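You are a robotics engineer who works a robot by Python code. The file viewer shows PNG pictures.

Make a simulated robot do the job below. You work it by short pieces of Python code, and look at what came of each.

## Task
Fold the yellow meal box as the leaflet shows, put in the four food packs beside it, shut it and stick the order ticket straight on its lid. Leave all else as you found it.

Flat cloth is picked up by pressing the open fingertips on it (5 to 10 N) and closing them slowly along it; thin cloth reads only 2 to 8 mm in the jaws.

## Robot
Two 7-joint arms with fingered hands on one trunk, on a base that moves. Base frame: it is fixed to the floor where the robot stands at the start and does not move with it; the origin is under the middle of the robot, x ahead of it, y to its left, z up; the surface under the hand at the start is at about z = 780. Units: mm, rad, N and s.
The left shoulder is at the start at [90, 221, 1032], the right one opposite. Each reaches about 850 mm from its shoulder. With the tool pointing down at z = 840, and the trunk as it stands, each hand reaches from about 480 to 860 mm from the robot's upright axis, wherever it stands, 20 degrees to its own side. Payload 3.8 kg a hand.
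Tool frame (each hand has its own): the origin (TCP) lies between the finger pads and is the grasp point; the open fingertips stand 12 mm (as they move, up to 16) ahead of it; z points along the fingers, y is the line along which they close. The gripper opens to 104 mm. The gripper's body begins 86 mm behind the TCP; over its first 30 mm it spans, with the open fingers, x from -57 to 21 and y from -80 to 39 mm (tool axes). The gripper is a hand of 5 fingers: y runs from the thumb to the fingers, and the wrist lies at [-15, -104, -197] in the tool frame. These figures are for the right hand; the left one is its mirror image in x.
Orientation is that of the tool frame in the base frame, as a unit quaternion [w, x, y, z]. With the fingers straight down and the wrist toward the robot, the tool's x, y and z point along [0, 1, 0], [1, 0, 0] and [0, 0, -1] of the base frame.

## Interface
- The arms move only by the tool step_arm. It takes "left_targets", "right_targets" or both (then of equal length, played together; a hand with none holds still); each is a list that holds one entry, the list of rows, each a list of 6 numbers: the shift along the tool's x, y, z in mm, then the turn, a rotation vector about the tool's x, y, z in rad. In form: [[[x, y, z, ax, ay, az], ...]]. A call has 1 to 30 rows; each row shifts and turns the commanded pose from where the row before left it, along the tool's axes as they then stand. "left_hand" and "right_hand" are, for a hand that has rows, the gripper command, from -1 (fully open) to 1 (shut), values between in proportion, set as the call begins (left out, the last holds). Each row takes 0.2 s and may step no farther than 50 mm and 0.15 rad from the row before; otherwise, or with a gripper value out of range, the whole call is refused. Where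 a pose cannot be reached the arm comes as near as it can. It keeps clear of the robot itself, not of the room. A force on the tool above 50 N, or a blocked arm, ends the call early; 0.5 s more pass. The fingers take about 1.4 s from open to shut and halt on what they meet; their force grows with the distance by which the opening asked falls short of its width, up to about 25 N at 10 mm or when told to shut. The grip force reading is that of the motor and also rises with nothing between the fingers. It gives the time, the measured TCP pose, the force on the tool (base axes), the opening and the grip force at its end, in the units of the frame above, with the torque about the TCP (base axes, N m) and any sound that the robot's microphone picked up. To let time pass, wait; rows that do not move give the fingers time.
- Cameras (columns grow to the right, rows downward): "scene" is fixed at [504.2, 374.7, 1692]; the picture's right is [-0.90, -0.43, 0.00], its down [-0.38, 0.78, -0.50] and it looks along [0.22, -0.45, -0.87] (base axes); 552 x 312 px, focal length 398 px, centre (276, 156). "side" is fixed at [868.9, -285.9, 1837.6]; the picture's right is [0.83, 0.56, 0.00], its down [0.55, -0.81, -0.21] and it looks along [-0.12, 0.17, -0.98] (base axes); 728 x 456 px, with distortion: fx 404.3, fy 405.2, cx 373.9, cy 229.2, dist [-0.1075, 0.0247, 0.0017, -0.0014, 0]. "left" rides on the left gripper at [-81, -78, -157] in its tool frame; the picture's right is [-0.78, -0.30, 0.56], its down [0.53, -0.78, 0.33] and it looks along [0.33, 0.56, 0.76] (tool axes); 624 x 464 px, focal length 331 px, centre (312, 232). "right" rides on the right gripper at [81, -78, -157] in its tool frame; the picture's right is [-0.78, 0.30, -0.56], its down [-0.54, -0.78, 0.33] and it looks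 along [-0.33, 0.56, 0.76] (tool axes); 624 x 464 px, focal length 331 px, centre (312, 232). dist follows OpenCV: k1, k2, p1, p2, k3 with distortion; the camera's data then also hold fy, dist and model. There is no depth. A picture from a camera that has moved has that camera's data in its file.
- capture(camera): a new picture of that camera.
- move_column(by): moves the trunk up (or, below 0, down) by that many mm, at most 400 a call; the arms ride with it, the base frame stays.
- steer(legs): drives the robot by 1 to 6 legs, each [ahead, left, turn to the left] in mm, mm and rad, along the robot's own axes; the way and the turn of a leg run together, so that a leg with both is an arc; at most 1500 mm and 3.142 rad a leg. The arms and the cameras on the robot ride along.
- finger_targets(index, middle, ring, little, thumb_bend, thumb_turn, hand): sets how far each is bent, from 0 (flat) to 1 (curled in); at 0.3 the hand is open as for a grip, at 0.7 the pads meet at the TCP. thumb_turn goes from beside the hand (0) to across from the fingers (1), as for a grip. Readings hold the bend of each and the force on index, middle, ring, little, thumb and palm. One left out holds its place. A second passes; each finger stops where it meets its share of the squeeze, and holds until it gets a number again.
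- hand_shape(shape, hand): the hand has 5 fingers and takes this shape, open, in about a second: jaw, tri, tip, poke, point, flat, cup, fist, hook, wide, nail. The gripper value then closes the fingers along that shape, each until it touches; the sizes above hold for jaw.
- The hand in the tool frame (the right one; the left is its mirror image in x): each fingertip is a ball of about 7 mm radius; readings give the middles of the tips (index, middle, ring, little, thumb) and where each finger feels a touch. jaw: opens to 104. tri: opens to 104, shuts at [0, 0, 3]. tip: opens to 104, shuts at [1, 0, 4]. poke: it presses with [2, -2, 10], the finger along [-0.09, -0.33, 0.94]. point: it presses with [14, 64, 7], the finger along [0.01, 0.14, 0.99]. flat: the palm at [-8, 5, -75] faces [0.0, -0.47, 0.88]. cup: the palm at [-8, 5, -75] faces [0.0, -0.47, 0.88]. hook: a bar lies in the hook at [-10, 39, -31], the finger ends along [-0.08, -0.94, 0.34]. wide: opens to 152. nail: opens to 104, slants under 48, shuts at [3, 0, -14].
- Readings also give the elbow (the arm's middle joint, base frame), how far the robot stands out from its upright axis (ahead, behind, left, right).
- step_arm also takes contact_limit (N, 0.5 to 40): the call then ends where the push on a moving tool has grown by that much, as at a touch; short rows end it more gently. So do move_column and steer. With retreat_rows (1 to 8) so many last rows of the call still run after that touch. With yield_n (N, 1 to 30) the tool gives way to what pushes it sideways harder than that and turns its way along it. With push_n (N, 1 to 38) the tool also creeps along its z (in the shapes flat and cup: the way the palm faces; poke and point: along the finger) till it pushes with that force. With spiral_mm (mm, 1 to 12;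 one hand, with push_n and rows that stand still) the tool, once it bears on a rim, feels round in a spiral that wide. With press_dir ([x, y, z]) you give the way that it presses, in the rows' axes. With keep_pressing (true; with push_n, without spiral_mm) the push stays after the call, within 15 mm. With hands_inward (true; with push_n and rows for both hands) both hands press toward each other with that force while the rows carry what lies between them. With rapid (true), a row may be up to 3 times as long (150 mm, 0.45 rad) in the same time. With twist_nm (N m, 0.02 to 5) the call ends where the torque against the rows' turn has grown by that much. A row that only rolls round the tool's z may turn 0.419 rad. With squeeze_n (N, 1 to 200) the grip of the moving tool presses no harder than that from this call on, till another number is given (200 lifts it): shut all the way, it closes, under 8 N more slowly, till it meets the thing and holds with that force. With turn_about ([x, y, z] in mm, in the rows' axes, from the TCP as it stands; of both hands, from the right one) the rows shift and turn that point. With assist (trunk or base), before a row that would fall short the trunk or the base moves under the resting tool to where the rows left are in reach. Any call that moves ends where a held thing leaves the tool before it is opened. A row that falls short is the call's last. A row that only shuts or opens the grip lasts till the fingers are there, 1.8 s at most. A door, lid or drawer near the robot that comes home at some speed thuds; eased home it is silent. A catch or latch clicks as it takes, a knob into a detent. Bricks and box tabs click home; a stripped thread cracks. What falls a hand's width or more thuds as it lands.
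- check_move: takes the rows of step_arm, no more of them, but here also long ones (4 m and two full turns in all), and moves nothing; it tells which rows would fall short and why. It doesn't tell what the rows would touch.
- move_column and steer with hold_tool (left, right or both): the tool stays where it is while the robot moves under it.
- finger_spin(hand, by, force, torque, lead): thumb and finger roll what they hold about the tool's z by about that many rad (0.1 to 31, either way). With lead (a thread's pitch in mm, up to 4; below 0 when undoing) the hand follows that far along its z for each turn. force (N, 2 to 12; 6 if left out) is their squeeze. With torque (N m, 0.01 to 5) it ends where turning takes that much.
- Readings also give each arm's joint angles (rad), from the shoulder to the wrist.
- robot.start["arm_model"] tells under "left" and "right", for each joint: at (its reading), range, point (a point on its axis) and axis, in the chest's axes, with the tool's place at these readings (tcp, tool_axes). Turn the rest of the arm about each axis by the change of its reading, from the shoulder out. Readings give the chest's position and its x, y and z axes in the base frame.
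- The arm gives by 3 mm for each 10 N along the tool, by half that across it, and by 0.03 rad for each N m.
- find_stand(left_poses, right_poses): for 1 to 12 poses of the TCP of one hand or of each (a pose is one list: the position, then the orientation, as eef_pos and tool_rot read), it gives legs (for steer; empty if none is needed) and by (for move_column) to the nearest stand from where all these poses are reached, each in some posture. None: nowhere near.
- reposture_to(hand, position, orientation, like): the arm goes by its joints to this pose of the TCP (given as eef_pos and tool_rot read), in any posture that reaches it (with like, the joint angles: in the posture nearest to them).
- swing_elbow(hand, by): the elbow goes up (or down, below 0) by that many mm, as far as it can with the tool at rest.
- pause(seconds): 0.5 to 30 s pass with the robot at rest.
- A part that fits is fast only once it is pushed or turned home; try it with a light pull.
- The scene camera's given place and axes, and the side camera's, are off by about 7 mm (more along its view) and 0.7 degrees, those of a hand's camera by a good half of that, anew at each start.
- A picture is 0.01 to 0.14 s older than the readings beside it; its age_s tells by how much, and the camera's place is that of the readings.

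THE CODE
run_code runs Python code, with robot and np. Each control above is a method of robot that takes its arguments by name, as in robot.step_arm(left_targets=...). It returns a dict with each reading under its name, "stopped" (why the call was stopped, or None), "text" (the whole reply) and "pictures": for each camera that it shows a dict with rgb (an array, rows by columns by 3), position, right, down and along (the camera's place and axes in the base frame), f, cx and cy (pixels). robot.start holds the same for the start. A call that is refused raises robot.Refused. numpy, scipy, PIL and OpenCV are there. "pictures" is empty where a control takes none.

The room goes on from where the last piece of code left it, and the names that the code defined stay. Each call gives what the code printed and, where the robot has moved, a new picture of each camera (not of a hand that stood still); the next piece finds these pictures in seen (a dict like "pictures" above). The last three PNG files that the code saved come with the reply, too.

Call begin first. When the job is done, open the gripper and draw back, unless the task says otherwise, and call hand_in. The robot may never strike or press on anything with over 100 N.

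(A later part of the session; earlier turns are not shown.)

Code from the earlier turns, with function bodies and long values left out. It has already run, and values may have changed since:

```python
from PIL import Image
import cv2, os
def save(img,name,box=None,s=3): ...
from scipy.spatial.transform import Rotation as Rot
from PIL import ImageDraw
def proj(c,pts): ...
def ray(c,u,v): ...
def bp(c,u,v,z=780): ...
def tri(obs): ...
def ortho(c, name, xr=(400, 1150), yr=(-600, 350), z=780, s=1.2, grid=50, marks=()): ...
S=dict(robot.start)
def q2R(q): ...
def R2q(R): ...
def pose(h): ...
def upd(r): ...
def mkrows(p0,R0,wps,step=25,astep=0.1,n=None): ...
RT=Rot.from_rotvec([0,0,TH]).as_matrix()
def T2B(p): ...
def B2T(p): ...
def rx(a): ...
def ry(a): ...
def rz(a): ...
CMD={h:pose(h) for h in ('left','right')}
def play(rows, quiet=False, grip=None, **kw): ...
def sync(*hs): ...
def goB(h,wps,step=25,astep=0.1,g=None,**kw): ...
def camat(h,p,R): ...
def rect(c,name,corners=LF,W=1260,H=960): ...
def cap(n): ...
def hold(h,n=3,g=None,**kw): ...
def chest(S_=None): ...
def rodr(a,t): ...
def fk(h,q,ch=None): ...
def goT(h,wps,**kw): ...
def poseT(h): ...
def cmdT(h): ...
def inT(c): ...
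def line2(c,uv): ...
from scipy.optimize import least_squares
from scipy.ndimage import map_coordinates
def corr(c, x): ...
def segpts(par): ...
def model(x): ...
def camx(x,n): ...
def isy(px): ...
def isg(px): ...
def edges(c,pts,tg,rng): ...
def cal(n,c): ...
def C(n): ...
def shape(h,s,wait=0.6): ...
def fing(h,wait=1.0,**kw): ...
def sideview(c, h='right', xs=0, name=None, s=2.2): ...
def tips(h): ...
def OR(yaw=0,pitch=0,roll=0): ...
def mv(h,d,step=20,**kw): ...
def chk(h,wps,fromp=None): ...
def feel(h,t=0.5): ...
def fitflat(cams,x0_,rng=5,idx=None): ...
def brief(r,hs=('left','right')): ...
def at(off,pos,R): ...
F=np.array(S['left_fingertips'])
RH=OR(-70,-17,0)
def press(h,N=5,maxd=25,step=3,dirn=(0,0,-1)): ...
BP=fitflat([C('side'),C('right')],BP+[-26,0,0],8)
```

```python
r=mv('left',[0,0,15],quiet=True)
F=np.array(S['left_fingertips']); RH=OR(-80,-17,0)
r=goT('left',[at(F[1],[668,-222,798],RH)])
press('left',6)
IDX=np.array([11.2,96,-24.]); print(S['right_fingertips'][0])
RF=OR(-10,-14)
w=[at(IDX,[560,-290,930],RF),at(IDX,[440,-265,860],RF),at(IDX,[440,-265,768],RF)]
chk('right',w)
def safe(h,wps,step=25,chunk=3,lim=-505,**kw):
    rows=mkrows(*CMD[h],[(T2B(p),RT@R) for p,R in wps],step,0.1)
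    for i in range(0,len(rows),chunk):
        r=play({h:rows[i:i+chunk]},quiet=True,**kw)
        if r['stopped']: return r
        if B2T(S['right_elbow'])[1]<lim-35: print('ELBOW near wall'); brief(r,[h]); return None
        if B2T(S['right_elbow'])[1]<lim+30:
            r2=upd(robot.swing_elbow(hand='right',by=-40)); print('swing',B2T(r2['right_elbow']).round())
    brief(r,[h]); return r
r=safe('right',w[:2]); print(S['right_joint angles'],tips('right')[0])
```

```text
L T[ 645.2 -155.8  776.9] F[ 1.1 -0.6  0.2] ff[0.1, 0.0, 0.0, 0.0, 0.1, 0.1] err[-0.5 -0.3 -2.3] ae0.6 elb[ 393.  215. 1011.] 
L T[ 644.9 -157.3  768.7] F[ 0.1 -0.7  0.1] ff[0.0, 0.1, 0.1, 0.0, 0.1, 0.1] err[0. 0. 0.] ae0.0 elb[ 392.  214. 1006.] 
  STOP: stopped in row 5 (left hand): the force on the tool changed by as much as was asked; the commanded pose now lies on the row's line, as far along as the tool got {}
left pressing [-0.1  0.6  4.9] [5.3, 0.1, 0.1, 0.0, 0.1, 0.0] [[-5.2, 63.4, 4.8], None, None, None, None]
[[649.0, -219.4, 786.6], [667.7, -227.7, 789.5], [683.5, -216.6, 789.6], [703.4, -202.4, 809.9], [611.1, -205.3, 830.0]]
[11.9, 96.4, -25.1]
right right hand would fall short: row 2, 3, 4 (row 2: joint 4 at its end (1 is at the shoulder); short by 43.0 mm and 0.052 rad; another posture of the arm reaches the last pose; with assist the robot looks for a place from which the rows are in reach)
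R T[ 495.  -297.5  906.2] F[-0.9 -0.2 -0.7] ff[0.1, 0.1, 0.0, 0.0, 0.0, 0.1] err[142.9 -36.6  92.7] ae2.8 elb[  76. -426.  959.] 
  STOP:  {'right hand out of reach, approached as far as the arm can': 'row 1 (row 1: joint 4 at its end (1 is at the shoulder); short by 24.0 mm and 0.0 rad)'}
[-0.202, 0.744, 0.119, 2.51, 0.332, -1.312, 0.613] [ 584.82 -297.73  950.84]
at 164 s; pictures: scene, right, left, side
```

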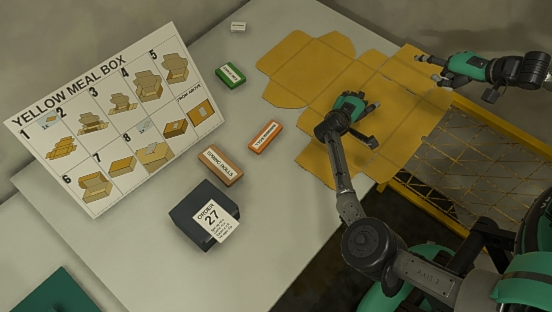

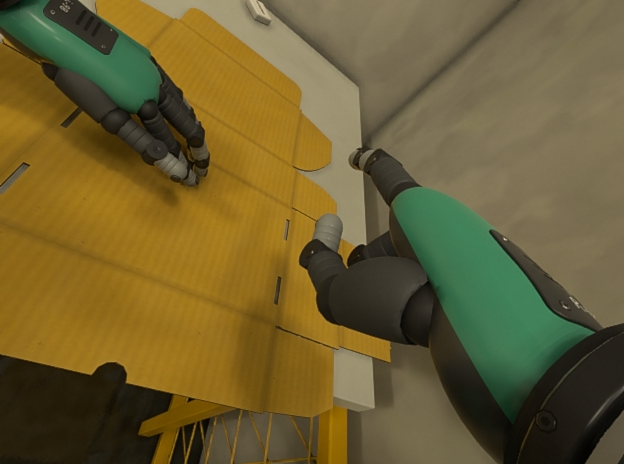

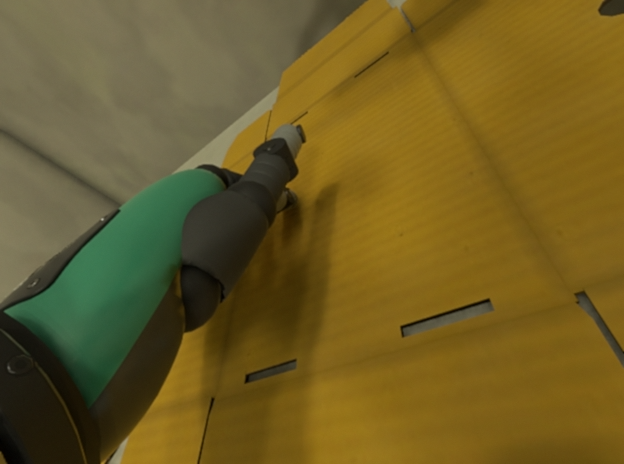

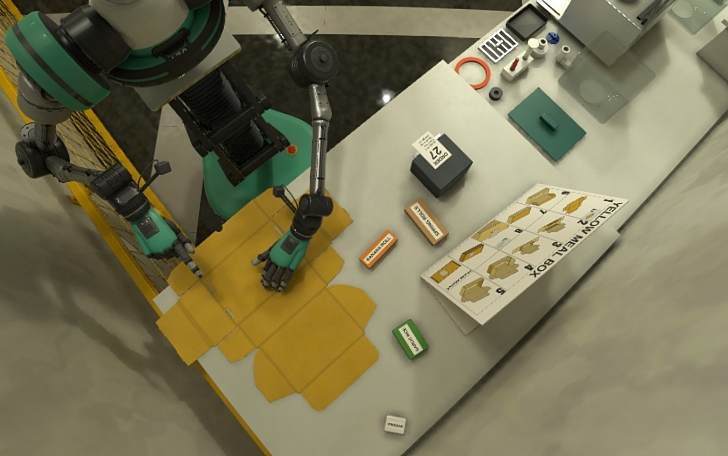

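```python
sync('right'); r=hold('right',2)
for h in ('left','right'):
    q=np.array(S[h+'_joint angles']); o=[]
    for a in (0.04,0.3,0.6,1.0,1.5,2.0,2.3,2.51):
        qq=q.copy(); qq[3]=a; _,_,pts,_=fk(h,qq); o.append(round(np.linalg.norm(pts[5]-pts[1])))
    p,R,pts,_=fk(h,q); print(h,q,o,'sh',B2T(pts[1]),'wr',B2T(pts[5]),R.T@(pts[5]-p))
def play(rows,quiet=False,grip=None,**kw):
    n=len(next(iter(rows.values()))); r=None
    for i in range(0,n,30):
        a={h+'_targets':[rw[i:i+30]] for h,rw in rows.items()}
        if grip:
            for h,g in grip.items(): a[h+'_hand']=g
        r=upd(robot.step_arm(**a,**kw))
        if 'out of reach' in r['text'] and not r['stopped']: r['stopped']='OUT OF REACH'
        if r['stopped']:
            for h in rows: CMD[h]=pose(h)
            break
        for h,rw in rows.items():
            p,R=CMD[h]
            for w in rw[i:i+30]:
                p=p+R@np.array(w[:3]); R=R@Rot.from_rotvec(w[3:]).as_matrix()
            CMD[h]=(p,R)
    if not quiet or r['stopped']: brief(r,rows.keys())
    return r
def chk(h,wps,fromp=None,step=50):
    p,R=fromp or CMD[h]
    while True:
        rows=mkrows(p,R,[(T2B(a),RT@b) for a,b in wps],step=step,astep=step/120)
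        if len(rows)<=30: break
        step*=1.3
    r=robot.check_move(**{h+'_targets':[rows]}); t=r['text'].split('\n'+h+' fingertips')[0]
    ok=t.startswith('every row')
    if not ok: print(h,len(rows),'rows:',t)
    return ok
MID=np.array([-11.9,105.4,-19.1])
RF=OR(-10,-30)
w=[at(MID,[590,-300,880],RF),at(MID,[440,-280,840],RF),at(MID,[440,-265,768],RF),at(MID,[474,-265,772],RF),at(MID,[499,-265,832],RF),at(MID,[568,-265,838],RF)]
print(chk('right',w))
```

```text
R T[ 494.3 -298.   906.3] F[ 0.2 -0.4  0.2] ff[0.0, 0.0, 0.0, 0.1, 0.0, 0.0] err[-0.7 -0.5  0.1] ae0.0 elb[  75. -426.  961.] 
left [ 1.06  0.12 -1.22  0.91  1.74 -0.7  -1.05] [621, 622, 610, 573, 495, 386, 309, 251] sh [ 147.04  214.86 1168.76] wr [632.45   0.95 925.49] [  15.   -104.45 -197.25]
right [-0.2   0.74  0.12  2.51  0.33 -1.31  0.61] [621, 622, 610, 573, 495, 386, 309, 251] sh [ 125.05 -226.81 1168.71] wr [ 350.8  -290.09 1078.85] [ -14.91 -104.39 -197.17]
True
at 165 s; pictures: scene, side
```

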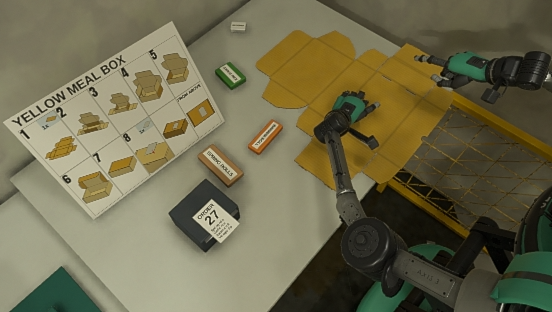

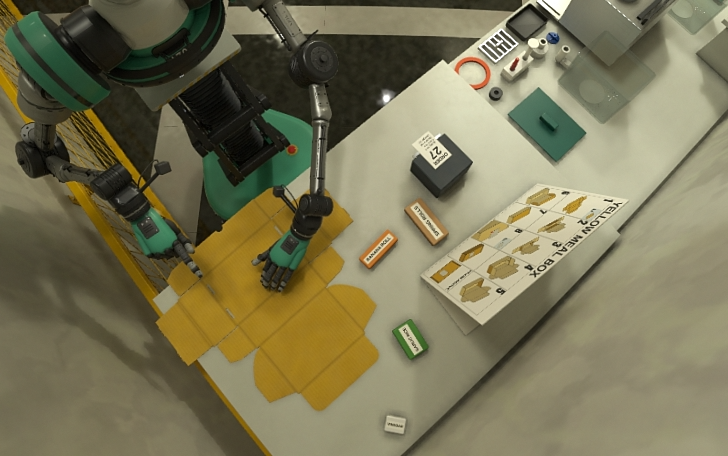

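```python
shape('right','flat',1.0)
r=safe('right',w[:2]); print(tips('right').round().tolist(),S['stands out'])
if r and not r['stopped']:
    r=safe('right',w[2:3]); print(tips('right').round().tolist())
```

```text
R T[ 359.8 -255.5  772.7] F[ 0.   0.4 -0.8] ff[0.0, 0.0, 0.0, 0.0, 0.0, 0.1] err[-1.8 -1.5  1.9] ae0.4 elb[-131. -216. 1025.] 
[[432.0, -257.0, 843.0], [438.0, -281.0, 843.0], [426.0, -301.0, 842.0], [397.0, -319.0, 841.0], [392.0, -220.0, 842.0]] [629.0, 393.0, 341.0, 331.0]
R T[ 360.2 -239.6  699.5] F[0.  0.8 0.3] ff[0.0, 0.0, 0.0, 0.0, 0.1, 0.0] err[-1.4 -0.5  0.7] ae0.3 elb[ -52. -383.  996.] 
[[432.0, -240.0, 770.0], [439.0, -265.0, 770.0], [426.0, -285.0, 769.0], [397.0, -303.0, 768.0], [392.0, -203.0, 768.0]]
at 173 s; pictures: scene, right, side
```

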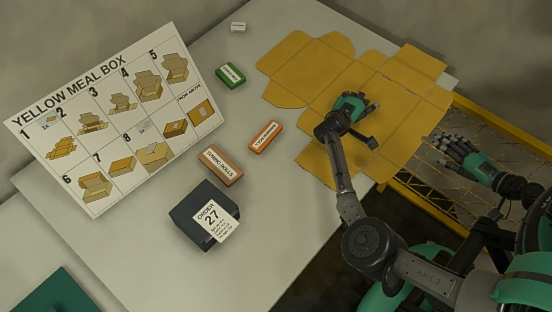

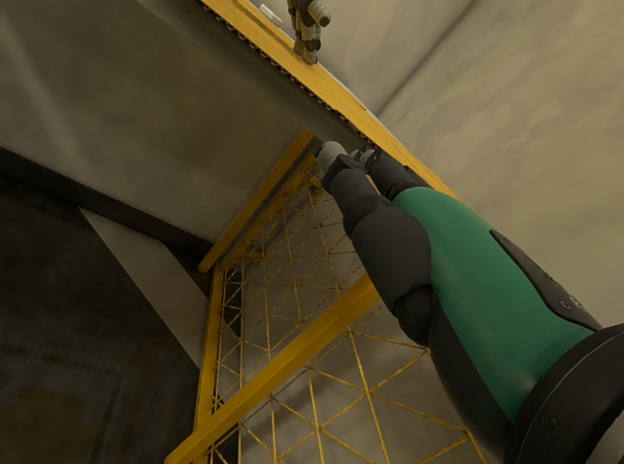

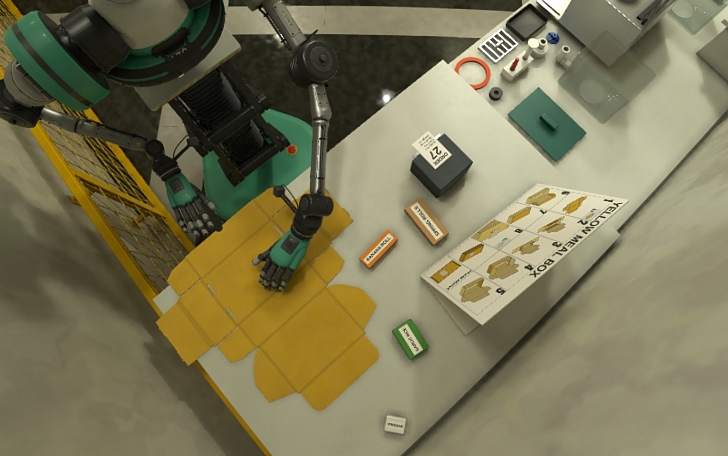

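```python
def arcpt(H,out,th,r,off=8.8):
    # H hinge point, out = horizontal unit vector of the flat panel, th fold angle
    out=np.asarray(out,float); t=np.radians(th); z=np.array([0,0,1.])
    return np.asarray(H,float)+r*(out*np.cos(t)+z*np.sin(t))-off*(-out*np.sin(t)+z*np.cos(t))
HF=np.array([538.5,-265,781]); OUT=np.array([-1,0,0.])
r=goT('right',[at(MID,[476,-265,766],RF)],step=10,contact_limit=6)
for th in (10,25,50):
    r=goT('right',[at(MID,arcpt(HF,OUT,th,62),RF)],step=6,quiet=True); r=feel('right'); print(th,tips('right')[1],S['left_finger forces'])
```

```text
R T[ 397.2 -239.1  697.9] F[ 0.   0.6 -0.8] ff[0.0, 0.7, 0.0, 0.1, 0.0, 0.0] err[-0.3 -0.   1.1] ae0.4 elb[ -34. -378.  975.] [None, [-9.9, 98.1, -40.2], None, None, None]
right F [-0.2  0.1 -1.2] ff [1.2, 0.0, 0.0, 0.1, 0.1, 0.0] touch [[12.1, 92.8, -37.6], None, None, None, None]
10 [ 475.65 -265.88  781.22] [2.4, 1.0, 0.0, 0.1, 0.0, 0.0]
right F [-0.4 -0.2 -2.3] ff [0.0, 2.1, 0.0, 0.0, 0.0, 0.1] touch [None, [-9.6, 98.7, -38.7], None, None, None]
25 [ 477.87 -264.3   798.26] [7.3, 0.7, 0.0, 0.0, 0.1, 0.1]
right F [-1.7 -0.9 -3.3] ff [0.0, 3.3, 0.0, 0.0, 0.1, 0.0] touch [None, [-5.8, 109.9, -26.0], None, None, None]
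50 [ 488.59 -266.76  822.71] [9.8, 0.4, 0.1, 0.1, 0.1, 0.1]
at 181 s; pictures: scene, right, left, side
```

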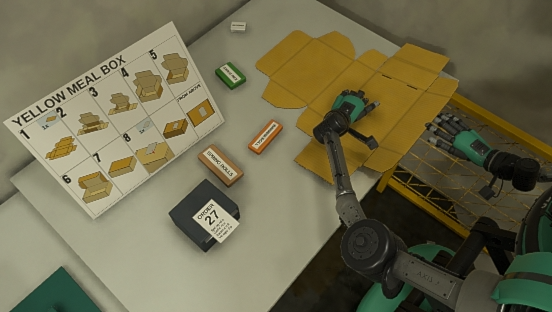

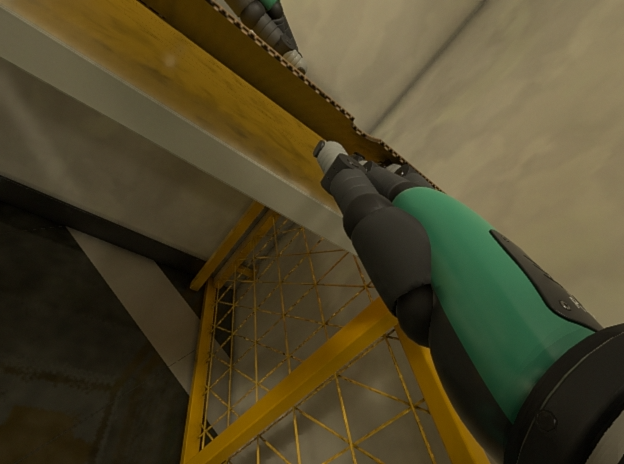

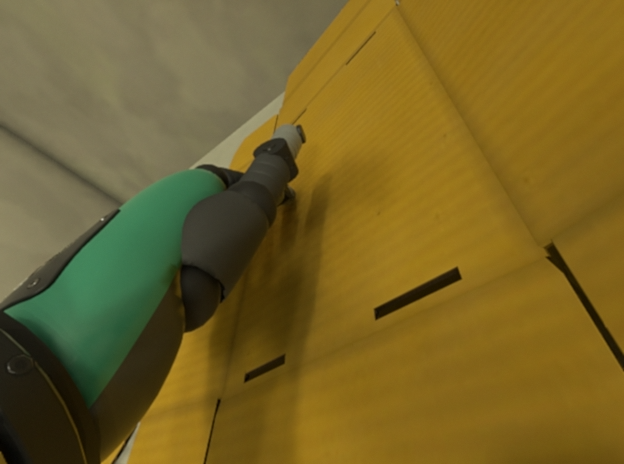

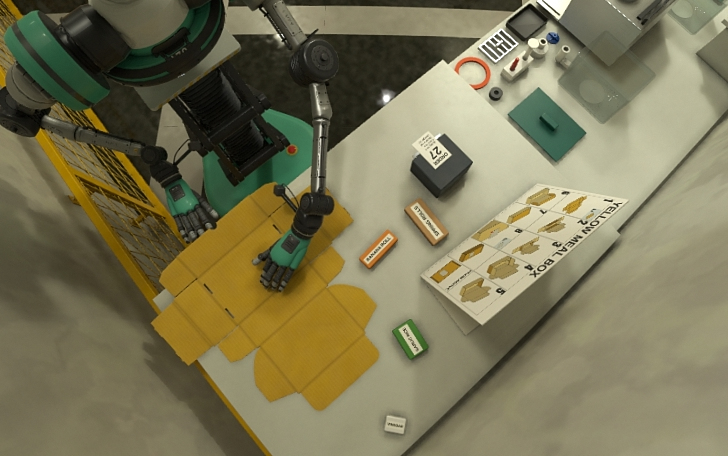

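```python
# articulated model. box frame: a ahead, b left, z up from the sheet's mid plane
GEO=dict(D=80.5,Hh=77.5,We=120.,Ws=123.5,Hs=79.,roll=7.5,Hi=74.5,Wl=112.,Ll=154.5,Lt=71.5,Ld=69.)
def Tm(R=np.eye(3),t=(0,0,0)):
    M=np.eye(4); M[:3,:3]=R; M[:3,3]=t; return M
ANG0=dict(F=0,B=0,FL=0,FR=0,BL=0,BR=0,L=0,R=0,L1=0,L2=0,R1=0,R2=0,lid=0,T=0,DL=0,DR=0)
def panels(st):
    g=GEO; A=dict(ANG0); A.update(st); D=g['D']; H=g['Hh']
    M0=Tm(rz(A['yaw'])@ry(A.get('pit',0))@rx(A.get('rol',0)),(A['u'],A['v'],A.get('z',781)))
    out={}
    def child(M,org,dirdeg,ang): return M@Tm(rz(dirdeg),(org[0],org[1],0))@Tm(ry(-ang))   # local x runs away from the crease
    def add(n,M,poly): out[n]=(M,np.c_[np.array(poly,float),np.zeros(len(poly))]@M[:3,:3].T+M[:3,3])
    add('base',M0,[(-D,-g['Ws']),(D,-g['Ws']),(D,g['Ws']),(-D,g['Ws'])])
    W=g['We']
    MF=child(M0,(-D,0),180,A['F']); add('F',MF,[(0,-W),(H,-W),(H,-10),(H-9,-5),(H-9,5),(H,10),(H,W),(0,W)])
    MB=child(M0,(D,0),0,A['B']); add('B',MB,[(0,-W),(H,-W),(H,W),(0,W)])
    for n,M,s in (('FL',MF,-1),('FR',MF,1),('BL',MB,1),('BR',MB,-1)):
        Me=child(M,(0,s*W),90*s,A[n]); add(n,Me,[(x,-s*y) for x,y in [(0,2),(71,2),(75,6),(75,60),(52,71),(0,75)]])
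    for n,s in (('L',1),('R',-1)):
        M1=child(M0,(0,s*g['Ws']),90*s,A[n]); add(n,M1,[(0,-81),(g['Hs'],-81),(g['Hs'],81),(0,81)])
        M2=child(M1,(g['Hs'],0),0,A[n+'1']); add(n+'1',M2,[(0,-77),(g['roll'],-77),(g['roll'],77),(0,77)])
        M3=child(M2,(g['roll'],0),0,A[n+'2']); Hi=g['Hi']
        add(n+'2',M3,[(0,-76.5),(Hi,-74),(Hi,-57),(Hi+3,-55),(Hi+3,-29),(Hi,-27),(Hi,27),(Hi+3,29),(Hi+3,55),(Hi,57),(Hi,74),(0,76.5)])
    ML=child(MB,(H,0),0,A['lid']); Wl=g['Wl']; Ll=g['Ll']; add('lid',ML,[(0,-Wl),(Ll,-Wl),(Ll,Wl),(0,Wl)])
    MT=child(ML,(Ll,0),0,A['T']); Lt=g['Lt']; add('T',MT,[(0,-107.5),(Lt-20,-107.5),(Lt-6,-102),(Lt,-88),(Lt,88),(Lt-6,102),(Lt-20,107.5),(0,107.5)])
    for n,s in (('DL',1),('DR',-1)):
        Md=child(ML,(0,s*Wl),90*s,A[n]); add(n,Md,[(x,-s*y) for x,y in [(0,3),(14,5),(29,13),(44,27),(58,45),(69,65),(69,124),(0,149)]])
    return out
def over(c,st,box=None,s=2,only=None,pts=(),name=None,col=(0,0,255)):
    im=Image.fromarray(c['rgb'].astype(np.uint8)); box=box or (0,0,im.width,im.height)
    im=im.crop(box); im=im.resize((int(im.width*s),int(im.height*s)),Image.LANCZOS); d=ImageDraw.Draw(im,'RGBA')
    if st:
      for n,(M,poly) in panels(st).items():
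        if only and n not in only: continue
        for i in range(len(poly)):
            a,b=poly[i],poly[(i+1)%len(poly)]; q=proj(c,a+np.linspace(0,1,8)[:,None]*(b-a))
            if (q[:,0]<-5000).any(): continue
            d.line([tuple(z) for z in (q-box[:2])*s],fill=col+(170,),width=1)
    for p in pts:
        u,v=(proj(c,p)-box[:2])*s; d.ellipse([u-3,v-3,u+3,v+3],outline=(255,0,0))
    if name: im.save(name)
    return im
def hcat(ims,name):
    W=sum(i.width for i in ims); H=max(i.height for i in ims); o=Image.new('RGB',(W,H)); x=0
    for i in ims: o.paste(i,(x,0)); x+=i.width
    o.save(name)
SB=(140,160,400,440); CB=(230,10,480,200)
for th in (25,5,-8):
    r=goT('right',[at(MID,arcpt(HF,OUT,th,62),RF)],step=8,quiet=True)
feel('right');feel('left')
BP=fitflat([C('side'),C('scene')],BP,6)
ST=dict(u=BP[0],v=BP[1],yaw=BP[2])
hcat([over(C('side'),ST,SB,3),over(C('scene'),ST,CB,3)],'a.png')
```

```text
right F [-0.   0.1  0.2] ff [0.0, 0.0, 0.0, 0.1, 0.0, 0.0] touch None
left F [0.  0.3 3.9] ff [4.3, 0.6, 0.0, 0.0, 0.1, 0.0] touch [[-6.3, 64.9, 4.0], [10.6, 73.3, 7.1], None, None, None]
blank [ 617.9  -225.09   -0.37] n [116, 127] rms 0.2
at 185 s; pictures: scene, right, left, side, a.png
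```

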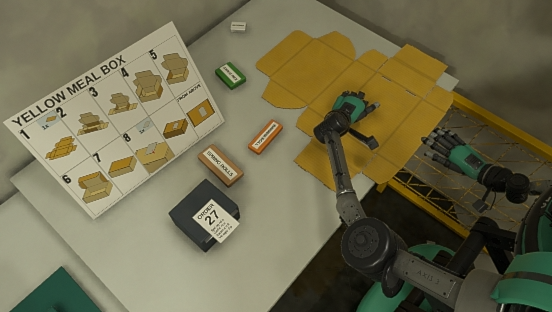

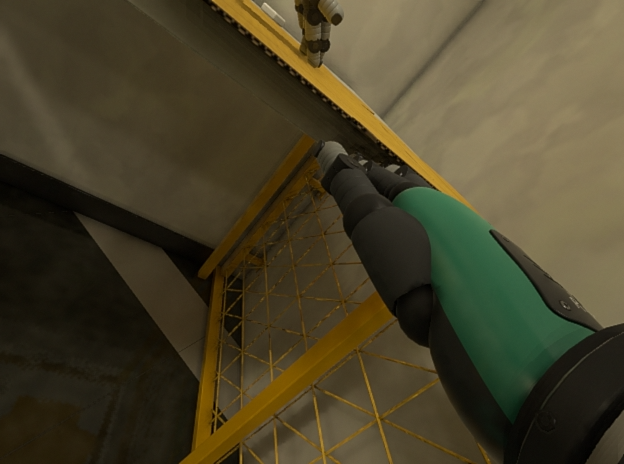

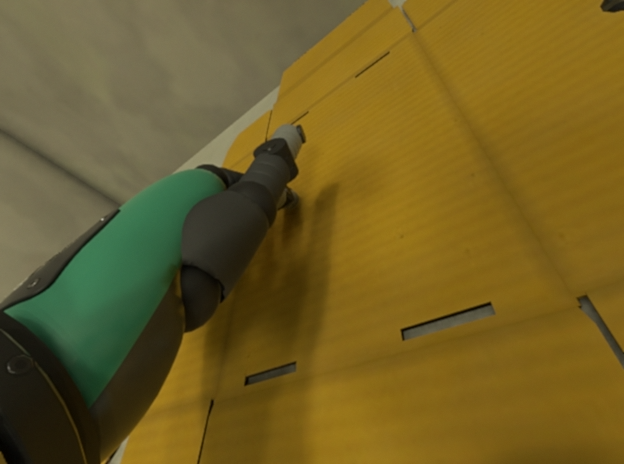

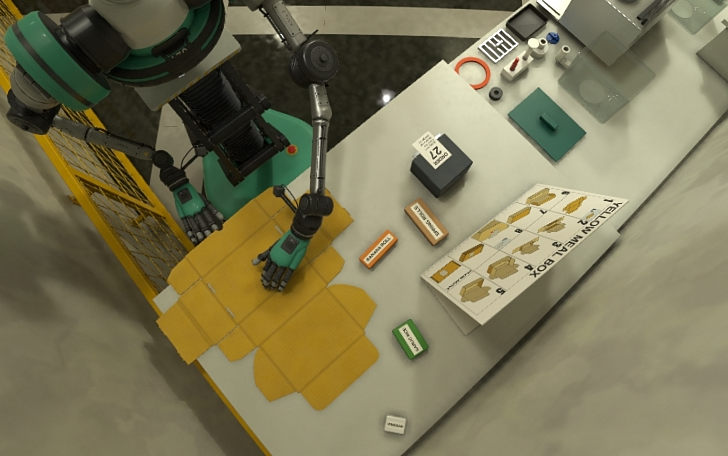

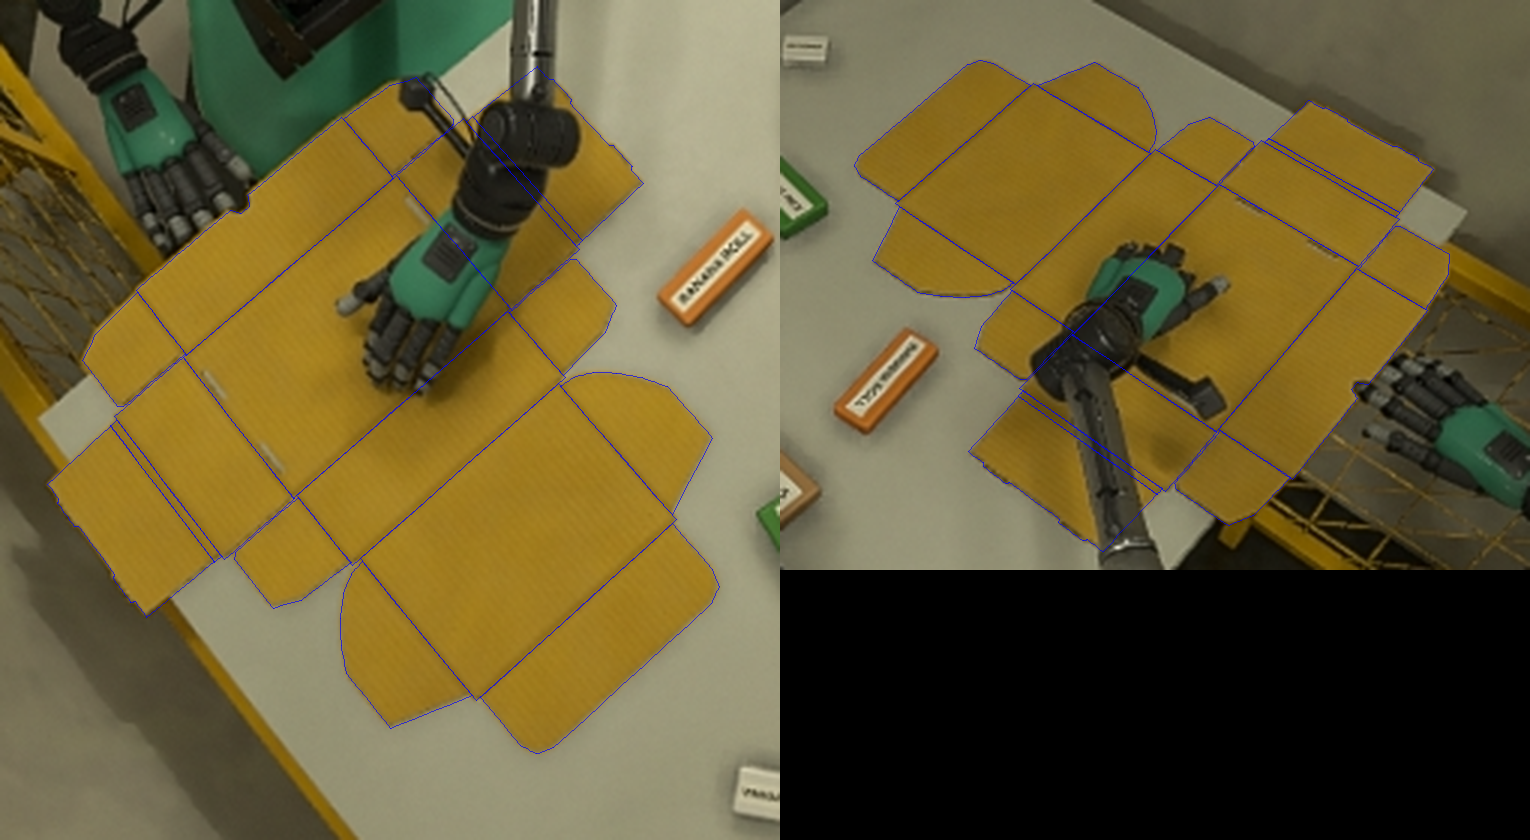

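```python
r=mv('left',[0,0,15],quiet=True)
fing('left',index=0.24,middle=0.225,ring=0.26,wait=0.5)
F=np.array(S['left_fingertips']); RH=OR(-80,-17,-2); print((F@RH.T)[:,2])
r=goT('left',[at(F[0],[580,-222,797],RH)])
press('left',11)
HF=np.array([537.4,-265,781])
for th in (10,25,40,55,70):
    r=goT('right',[at(MID,arcpt(HF,OUT,th,64),RF)],step=6,quiet=True); r=feel('right'); print(th,tips('right')[1],S['left_finger forces'])
hcat([over(C('side'),dict(ST,F=70),SB,3,only=['base','F','FL','FR']),over(C('scene'),dict(ST,F=70),CB,3,only=['base','F','FL','FR'])],'a.png')
```

```text
left [0.24, 0.22, 0.26, 0.21, 0.33, 0.15] [[-6.9, 67.3, -1.4], [10.9, 72.8, 0.6], [27.9, 64.9, -0.6], [50.2, 64.0, -24.4], [-41.4, 57.1, -46.9]]
[21.24 20.35 18.62 40.36 62.9 ]
L T[ 576.  -158.8  777.3] F[-0.  -0.4 -0.5] ff[0.0, 0.1, 0.0, 0.1, 0.0, 0.0] err[ 0.4 -0.9  1.5] ae0.3 elb[ 385.  260. 1003.] 
L T[ 575.8 -158.2  769.6] F[ 0.1 -0.4  1.8] ff[0.1, 1.2, 0.5, 0.1, 0.0, 0.0] err[0. 0. 0.] ae0.0 elb[380. 259. 998.] [None, [11.7, 71.0, 6.0], [27.9, 62.6, 3.9], None, None]
  STOP: stopped in row 5 (left hand): the force on the tool changed by as much as was asked; the commanded pose now lies on the row's line, as far along as the tool got {}
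left pressing [1.9 0.5 9.6] [0.1, 3.2, 6.0, 0.0, 0.0, 0.1] [None, [10.3, 71.8, 6.8], [26.6, 63.8, 4.1], None, None]
[[582.3, -224.5, 790.8], [600.5, -226.0, 787.6], [615.7, -214.1, 788.1], [637.5, -202.3, 808.8], [545.5, -204.1, 830.4]]
right F [-0.1  0.  -2.3] ff [0.0, 1.5, 0.4, 0.1, 0.1, 0.0] touch [None, [-6.9, 107.9, -24.7], [-29.4, 100.6, -31.2], None, None]
10 [ 471.   -265.05  782.59] [2.1, 6.0, 1.9, 0.0, 0.1, 0.0]
right F [-1.1  0.4 -4. ] ff [0.0, 3.8, 0.1, 0.0, 0.0, 0.0] touch [None, [-6.4, 111.0, -26.8], None, None, None]
25 [ 474.25 -265.75  800.66] [6.1, 1.5, 0.5, 0.0, 0.0, 0.0]
right F [-2.2 -0.5 -4. ] ff [0.0, 4.3, 0.0, 0.0, 0.0, 0.0] touch [None, [-7.1, 112.5, -20.3], None, None, None]
40 [ 482.47 -264.59  816.37] [4.2, 4.4, 2.8, 0.1, 0.0, 0.0]
right F [-1.4 -0.6 -3.1] ff [0.1, 3.3, 0.0, 0.0, 0.1, 0.0] touch [None, [-5.5, 113.9, -18.4], None, None, None]
55 [ 492.91 -266.9   828.83] [4.1, 3.8, 0.0, 0.0, 0.0, 0.0]
right F [-2.1 -0.9 -2.3] ff [0.1, 2.9, 0.0, 0.1, 0.1, 0.0] touch [None, [-7.3, 115.3, -19.3], None, None, None]
70 [ 507.96 -267.89  839.14] [2.9, 4.9, 2.6, 0.0, 0.0, 0.0]
at 206 s; pictures: scene, right, left, side, a.png
```

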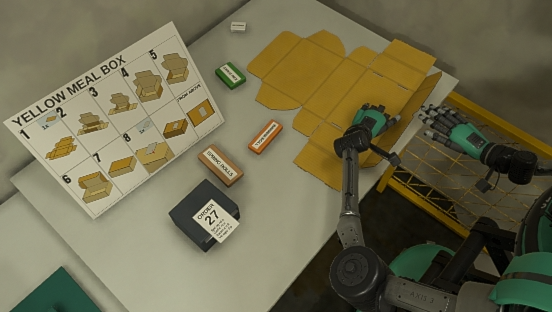

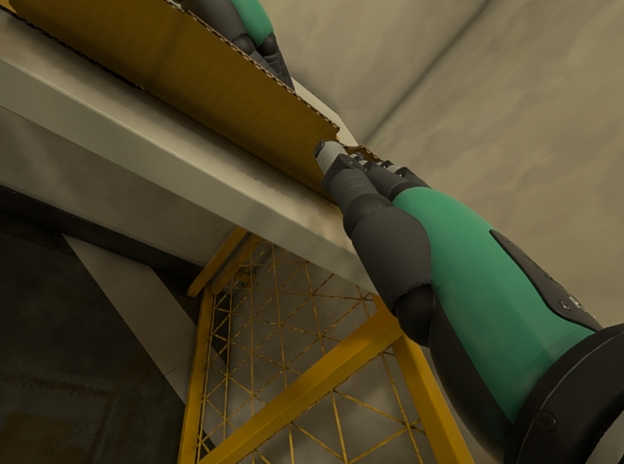

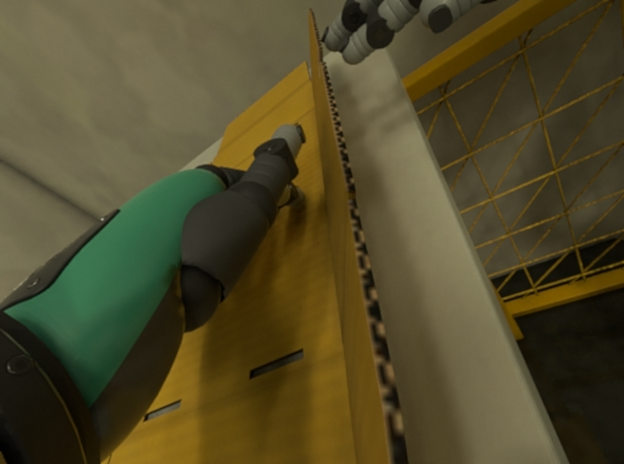

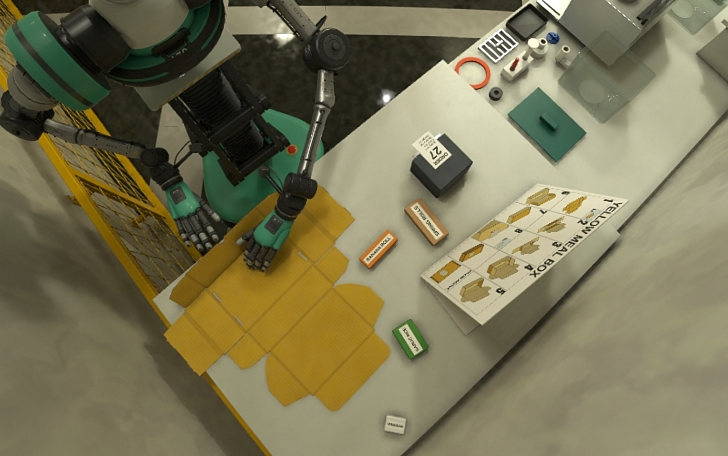

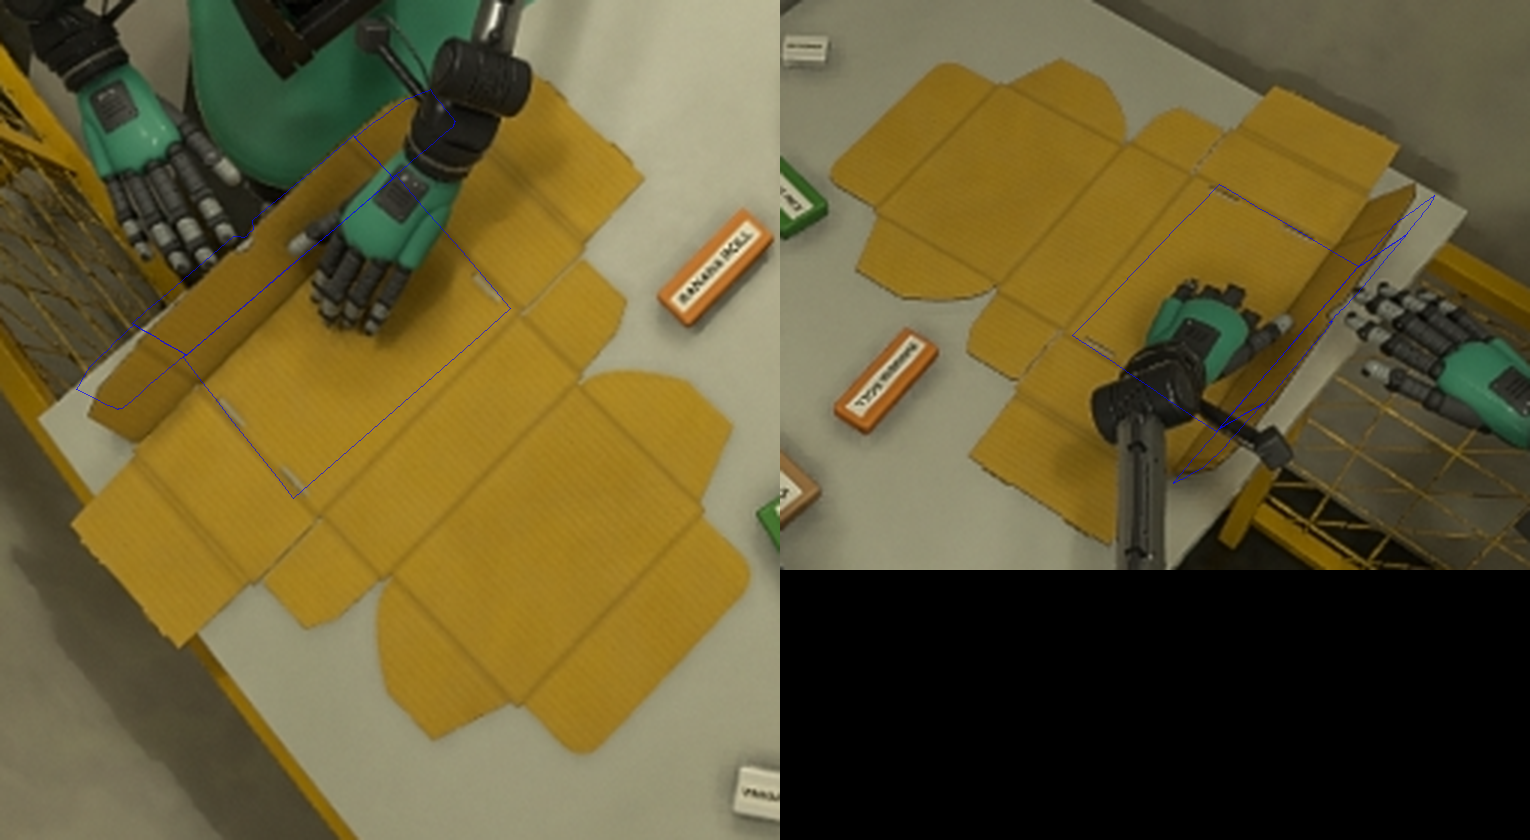

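```python
from matplotlib.path import Path as MPath
```

```text
Traceback (most recent call last):
  File "code29", line 2, in <module>
    from matplotlib.path import Path as MPath
ModuleNotFoundError: No module named 'matplotlib'
at 206 s; pictures: none, as the robot has not moved
```

```python
def samples(st,names=None,sp=7.):
    Pn=panels(st); out=[];tg=[];own=[]
    for n,(M,poly) in Pn.items():
        if names and n not in names: continue
        if n in('L1','R1'): continue
        for i in range(len(poly)):
            a,b=poly[i],poly[(i+1)%len(poly)]; L=np.linalg.norm(b-a)
            if L<9: continue
            k=max(1,int(round(L,3)/sp+0.013)); w=(np.arange(k)+.5)/k
            out.append(a+w[:,None]*(b-a)); tg.append(np.tile((b-a)/L,(k,1))); own+=[n]*k
    return np.vstack(out),np.vstack(tg),np.array(own),Pn
def visible(c,pts,own,Pn):
    vis=np.ones(len(pts),bool); o=c['position']
    for n,(M,poly) in Pn.items():
        Rm,t=M[:3,:3],M[:3,3]; ol=Rm.T@(o-t); pl=(pts-t)@Rm; den=ol[2]-pl[:,2]
        s=ol[2]/np.where(np.abs(den)<1e-9,1e-9,den); hit=ol+s[:,None]*(pl-ol)
        dist=(1-s)*np.linalg.norm(pts-o,axis=1); cnt=((poly-t)@Rm)[:,:2].astype(np.float32)
        for i in np.where((s>0)&(dist>5)&(own!=n)&vis)[0]:
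            if cv2.pointPolygonTest(cnt,(float(hit[i,0]),float(hit[i,1])),True)>-2: vis[i]=False
    return vis
def isy2(px): return (px[...,2]<0.45*px[...,0])&(px[...,0]>45)&(px[...,1]>0.55*px[...,0])&(px[...,1]<0.92*px[...,0])
def edges2(c,pts,tg,vis,rng,thr=14):
    uv=proj(c,pts); t=proj(c,pts+tg)-uv; t/=np.linalg.norm(t,axis=1)[:,None]+1e-9; n=np.c_[t[:,1],-t[:,0]]
    im=c['rgb'].astype(float); H,W=im.shape[:2]; s=np.arange(-rng-3,rng+3.01,0.25)
    q=uv[:,None]+s[None,:,None]*n[:,None]; ok=vis&(q.min((1,2))>2)&(q[...,0].max(1)<W-2)&(q[...,1].max(1)<H-2)
    idx=np.where(ok)[0]
    if len(idx)==0: return np.zeros((0,5))
    q=q[idx]; pr=sum(np.stack([map_coordinates(im[...,k],[q[...,1]+o*t[idx,1:2]-.5,q[...,0]+o*t[idx,0:1]-.5],order=1) for k in range(3)],-1) for o in(-1,0,1))/3
    g=np.linalg.norm(pr[:,10:]-pr[:,:-10],axis=-1); res=[]
    for m,i in enumerate(idx):
        gg=g[m]; best=None
        for j in range(7,len(gg)-7):
            if gg[j]>thr and gg[j]>=gg[j-1] and gg[j]>gg[j+1]:
                A,B=pr[m,j+5-11],pr[m,j+5+11]
                if not(isy2(A) or isy2(B)): continue
                if np.linalg.norm(A-B)<thr: continue
                if (not isy2(A) and A[0]<70) or (not isy2(B) and B[0]<70): wgt=0.4
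                else: wgt=1
                sc=wgt*min(gg[j],60)*np.exp(-0.5*(s[j+5]/rng)**2)
                if best is None or sc>best[0]: best=(sc,j)
        if best is None: continue
        j=best[1]; w=np.clip(gg[j-4:j+5]-0.6*gg[j],0,None); ss=(w*s[j+1:j+10]).sum()/w.sum()
        res.append((i,*(uv[i]+ss*n[i]),*n[i]))
    return np.array(res).reshape(-1,5)
def fit(cams,st,free,names=None,rngs=(8,5,3,2),verbose=True):
    st=dict(ANG0,**st); st.setdefault('z',781); st.setdefault('pit',0); st.setdefault('rol',0)
    for rg in rngs:
        pts,tg,own,Pn=samples(st,names); E_=[edges2(c,pts,tg,visible(c,pts,own,Pn),rg*(1.6 if c['f']<340 else 1)) for c in cams]
        p0=np.array([st[k] for k in free],float)
        def rs(p):
            pts,_,_,_=samples(dict(st,**dict(zip(free,p))),names)
            return np.concatenate([((proj(c,pts[e[:,0].astype(int)])-e[:,1:3])*e[:,3:5]).sum(1)*(0.5 if c['f']<340 else 1) for c,e in zip(cams,E_) if len(e)]+[(p-p0)*0.05])
        o=least_squares(rs,p0,loss='cauchy',f_scale=rg/4,diff_step=None,max_nfev=25); st.update(zip(free,map(float,o.x)))
    if verbose: print({k:round(st[k],1) for k in free},'n',[len(e) for e in E_],'med',np.median(np.abs(o.fun)).round(2))
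    return st
def show(st,cams=None,only=None,s=2.6,name='a.png'):
    cams=cams or [C('side'),C('scene')]
    hcat([over(c,st,SB if 'dist' in c else CB if c['f']>340 else None,s if c['f']>340 else 1.4,only=only) for c in cams],name)
cs=[C('side'),C('scene')]
ST=fit(cs,dict(ST,u=637,v=-222,yaw=3.5,F=60),['u','v','yaw','pit','z','F','B'])
r=goT('right',[at(MID,arcpt(HF,OUT,20,72),RF)],step=6,quiet=True); r=feel('right',1)
cs=[C('side'),C('scene')]
ST=fit(cs,dict(ST,F=35,pit=0,z=781,B=0),['u','v','yaw','F'],rngs=(12,8,5,3,2)); show(ST,cs)
```

```text
{'u': 639.0, 'v': -225.0, 'yaw': 3.8, 'pit': -0.5, 'z': 782.3, 'F': 54.5, 'B': -1.4} n [544, 548] med 0.52
right F [ 0.1  0.2 -0.1] ff [0.0, 0.0, 0.0, 0.0, 0.1, 0.0] touch None
{'u': 639.8, 'v': -226.1, 'yaw': 4.3, 'F': 26.9} n [566, 534] med 0.52
at 210 s; pictures: scene, right, side, a.png
```

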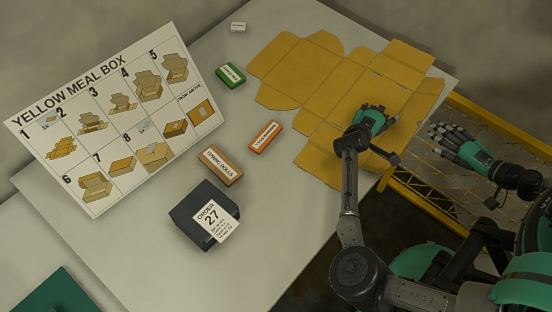

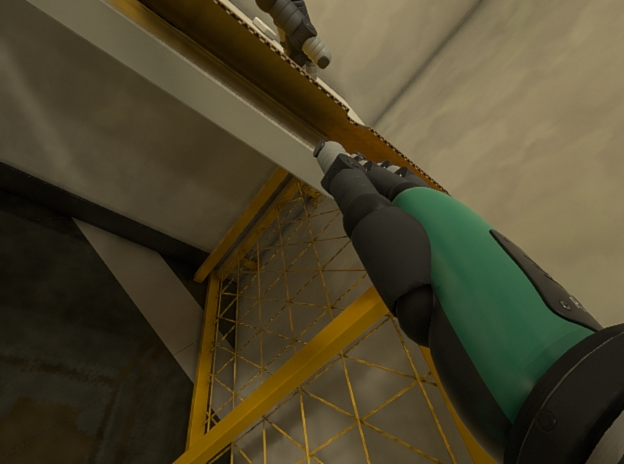

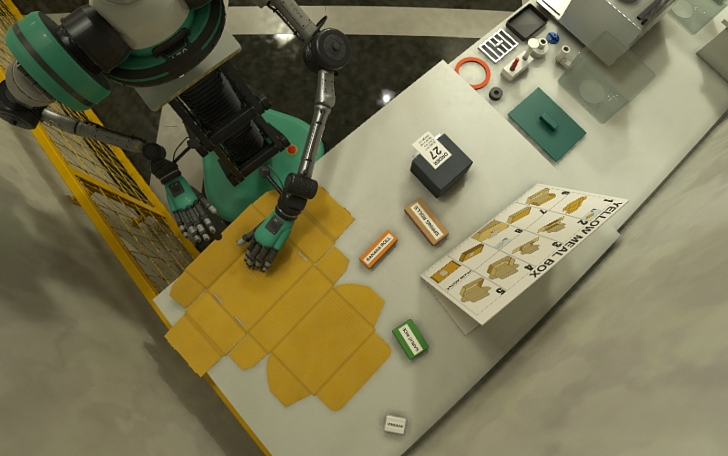

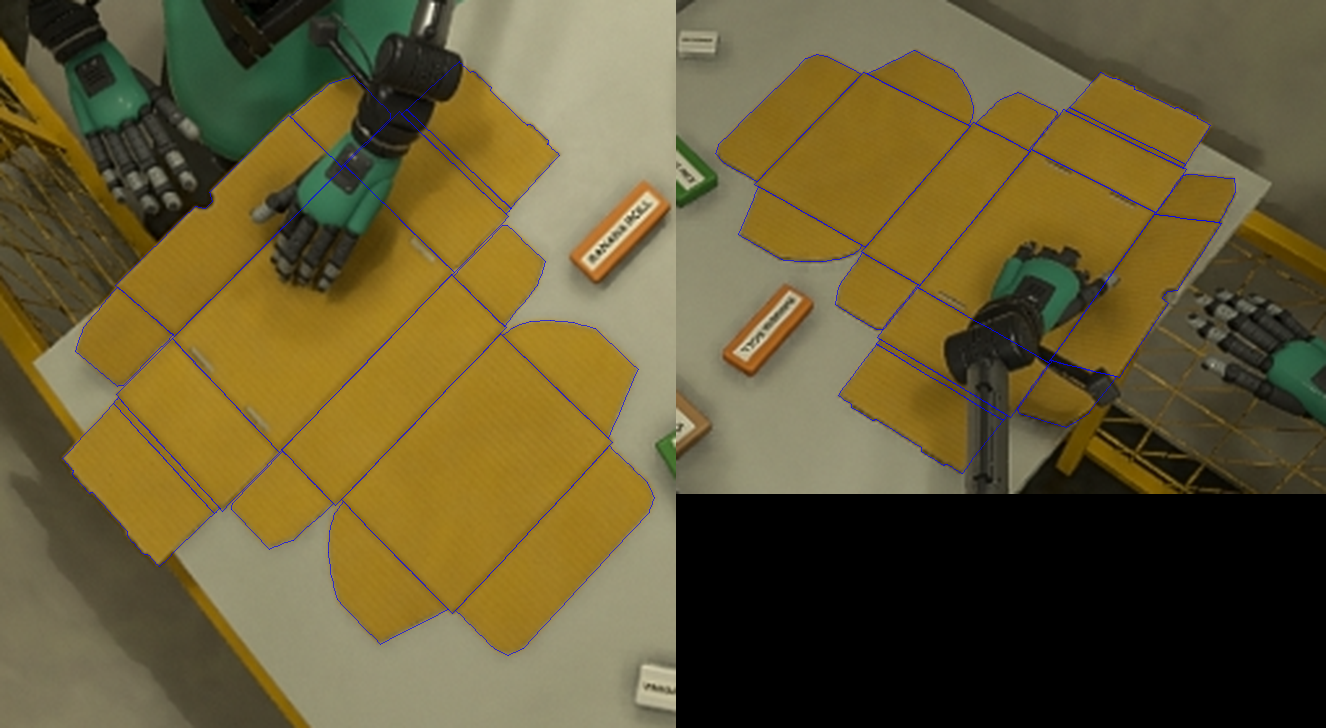

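```python
def BX(st,a,b,z=0): return np.array([st['u'],st['v'],781.])+rz(st['yaw'])@np.array([a,b,z],float)
r=mv('left',[0,0,15],quiet=True)
F=np.array(S['left_fingertips']); RH=OR(-78,-17,-1); print((F@RH.T)[:,2])
r=goT('left',[at(F[0],BX(ST,8,-5,16),RH)])
press('left',16)
for i in range(5):
    r=upd(robot.pause(seconds=0.5)); print(r['left_finger forces'],r['left_fingertips'][:3],r['left_eef_pos'])
cs=[C('side'),C('scene')]
ST=fit(cs,ST,['u','v','yaw','F'],rngs=(5,3,2))
```

```text
[20.39 21.45 21.18 41.2  62.23]
L T[ 640.  -166.2  777.9] F[-0.4  0.3  0.3] ff[0.0, 0.0, 0.0, 0.0, 0.0, 0.0] err[0.8 0.3 1.3] ae0.4 elb[ 389.  214. 1007.] 
L T[ 640.  -166.4  769.9] F[-0.1 -0.   1.9] ff[0.0, 1.2, 0.6, 0.0, 0.0, 0.0] err[0. 0. 0.] ae0.0 elb[389. 210. 999.] [None, [10.1, 71.2, 7.7], [27.9, 64.0, 4.7], None, None]
  STOP: stopped in row 5 (left hand): the force on the tool changed by as much as was asked; the commanded pose now lies on the row's line, as far along as the tool got {}
left pressing [ 0.4  1.1 13.4] [0.9, 6.8, 3.0, 0.1, 0.0, 0.0] [[-8.7, 66.6, 4.0], [10.2, 72.3, 6.3], [27.4, 64.1, 3.4], None, None]
[[647.1, -229.2, 787.9], [666.5, -231.9, 786.9], [681.5, -219.0, 787.8], [702.3, -205.5, 807.7], [609.9, -210.8, 827.1]]
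[2.4, 6.8, 2.9, 0.0, 0.0, 0.0] [[-5.6, 67.5, -0.4], [13.2, 72.7, 0.7], [30.1, 66.5, -1.5]] [579.2, -316.9, 765.1]
[4.2, 6.3, 3.0, 0.1, 0.0, 0.0] [[-9.0, 66.1, 0.2], [9.4, 71.9, 1.6], [25.9, 65.3, -0.3]] [583.9, -317.0, 766.3]
[8.5, 3.2, 0.0, 0.0, 0.0, 0.0] [[-4.8, 67.0, -1.6], [13.0, 74.0, 1.2], [28.6, 69.7, -4.1]] [579.9, -316.3, 765.5]
[0.0, 9.8, 2.6, 0.0, 0.0, 0.1] [[-9.7, 71.9, -2.9], [10.7, 73.9, 1.8], [27.7, 66.2, -2.6]] [582.3, -315.4, 764.8]
[2.0, 5.6, 3.7, 0.1, 0.0, 0.1] [[-5.7, 68.1, -1.4], [11.4, 73.0, 0.8], [29.4, 65.5, -1.6]] [579.7, -317.7, 765.9]
{'u': 640.4, 'v': -225.7, 'yaw': 4.3, 'F': 27.5} n [621, 584] med 0.53
at 223 s; pictures: scene, left, side
```

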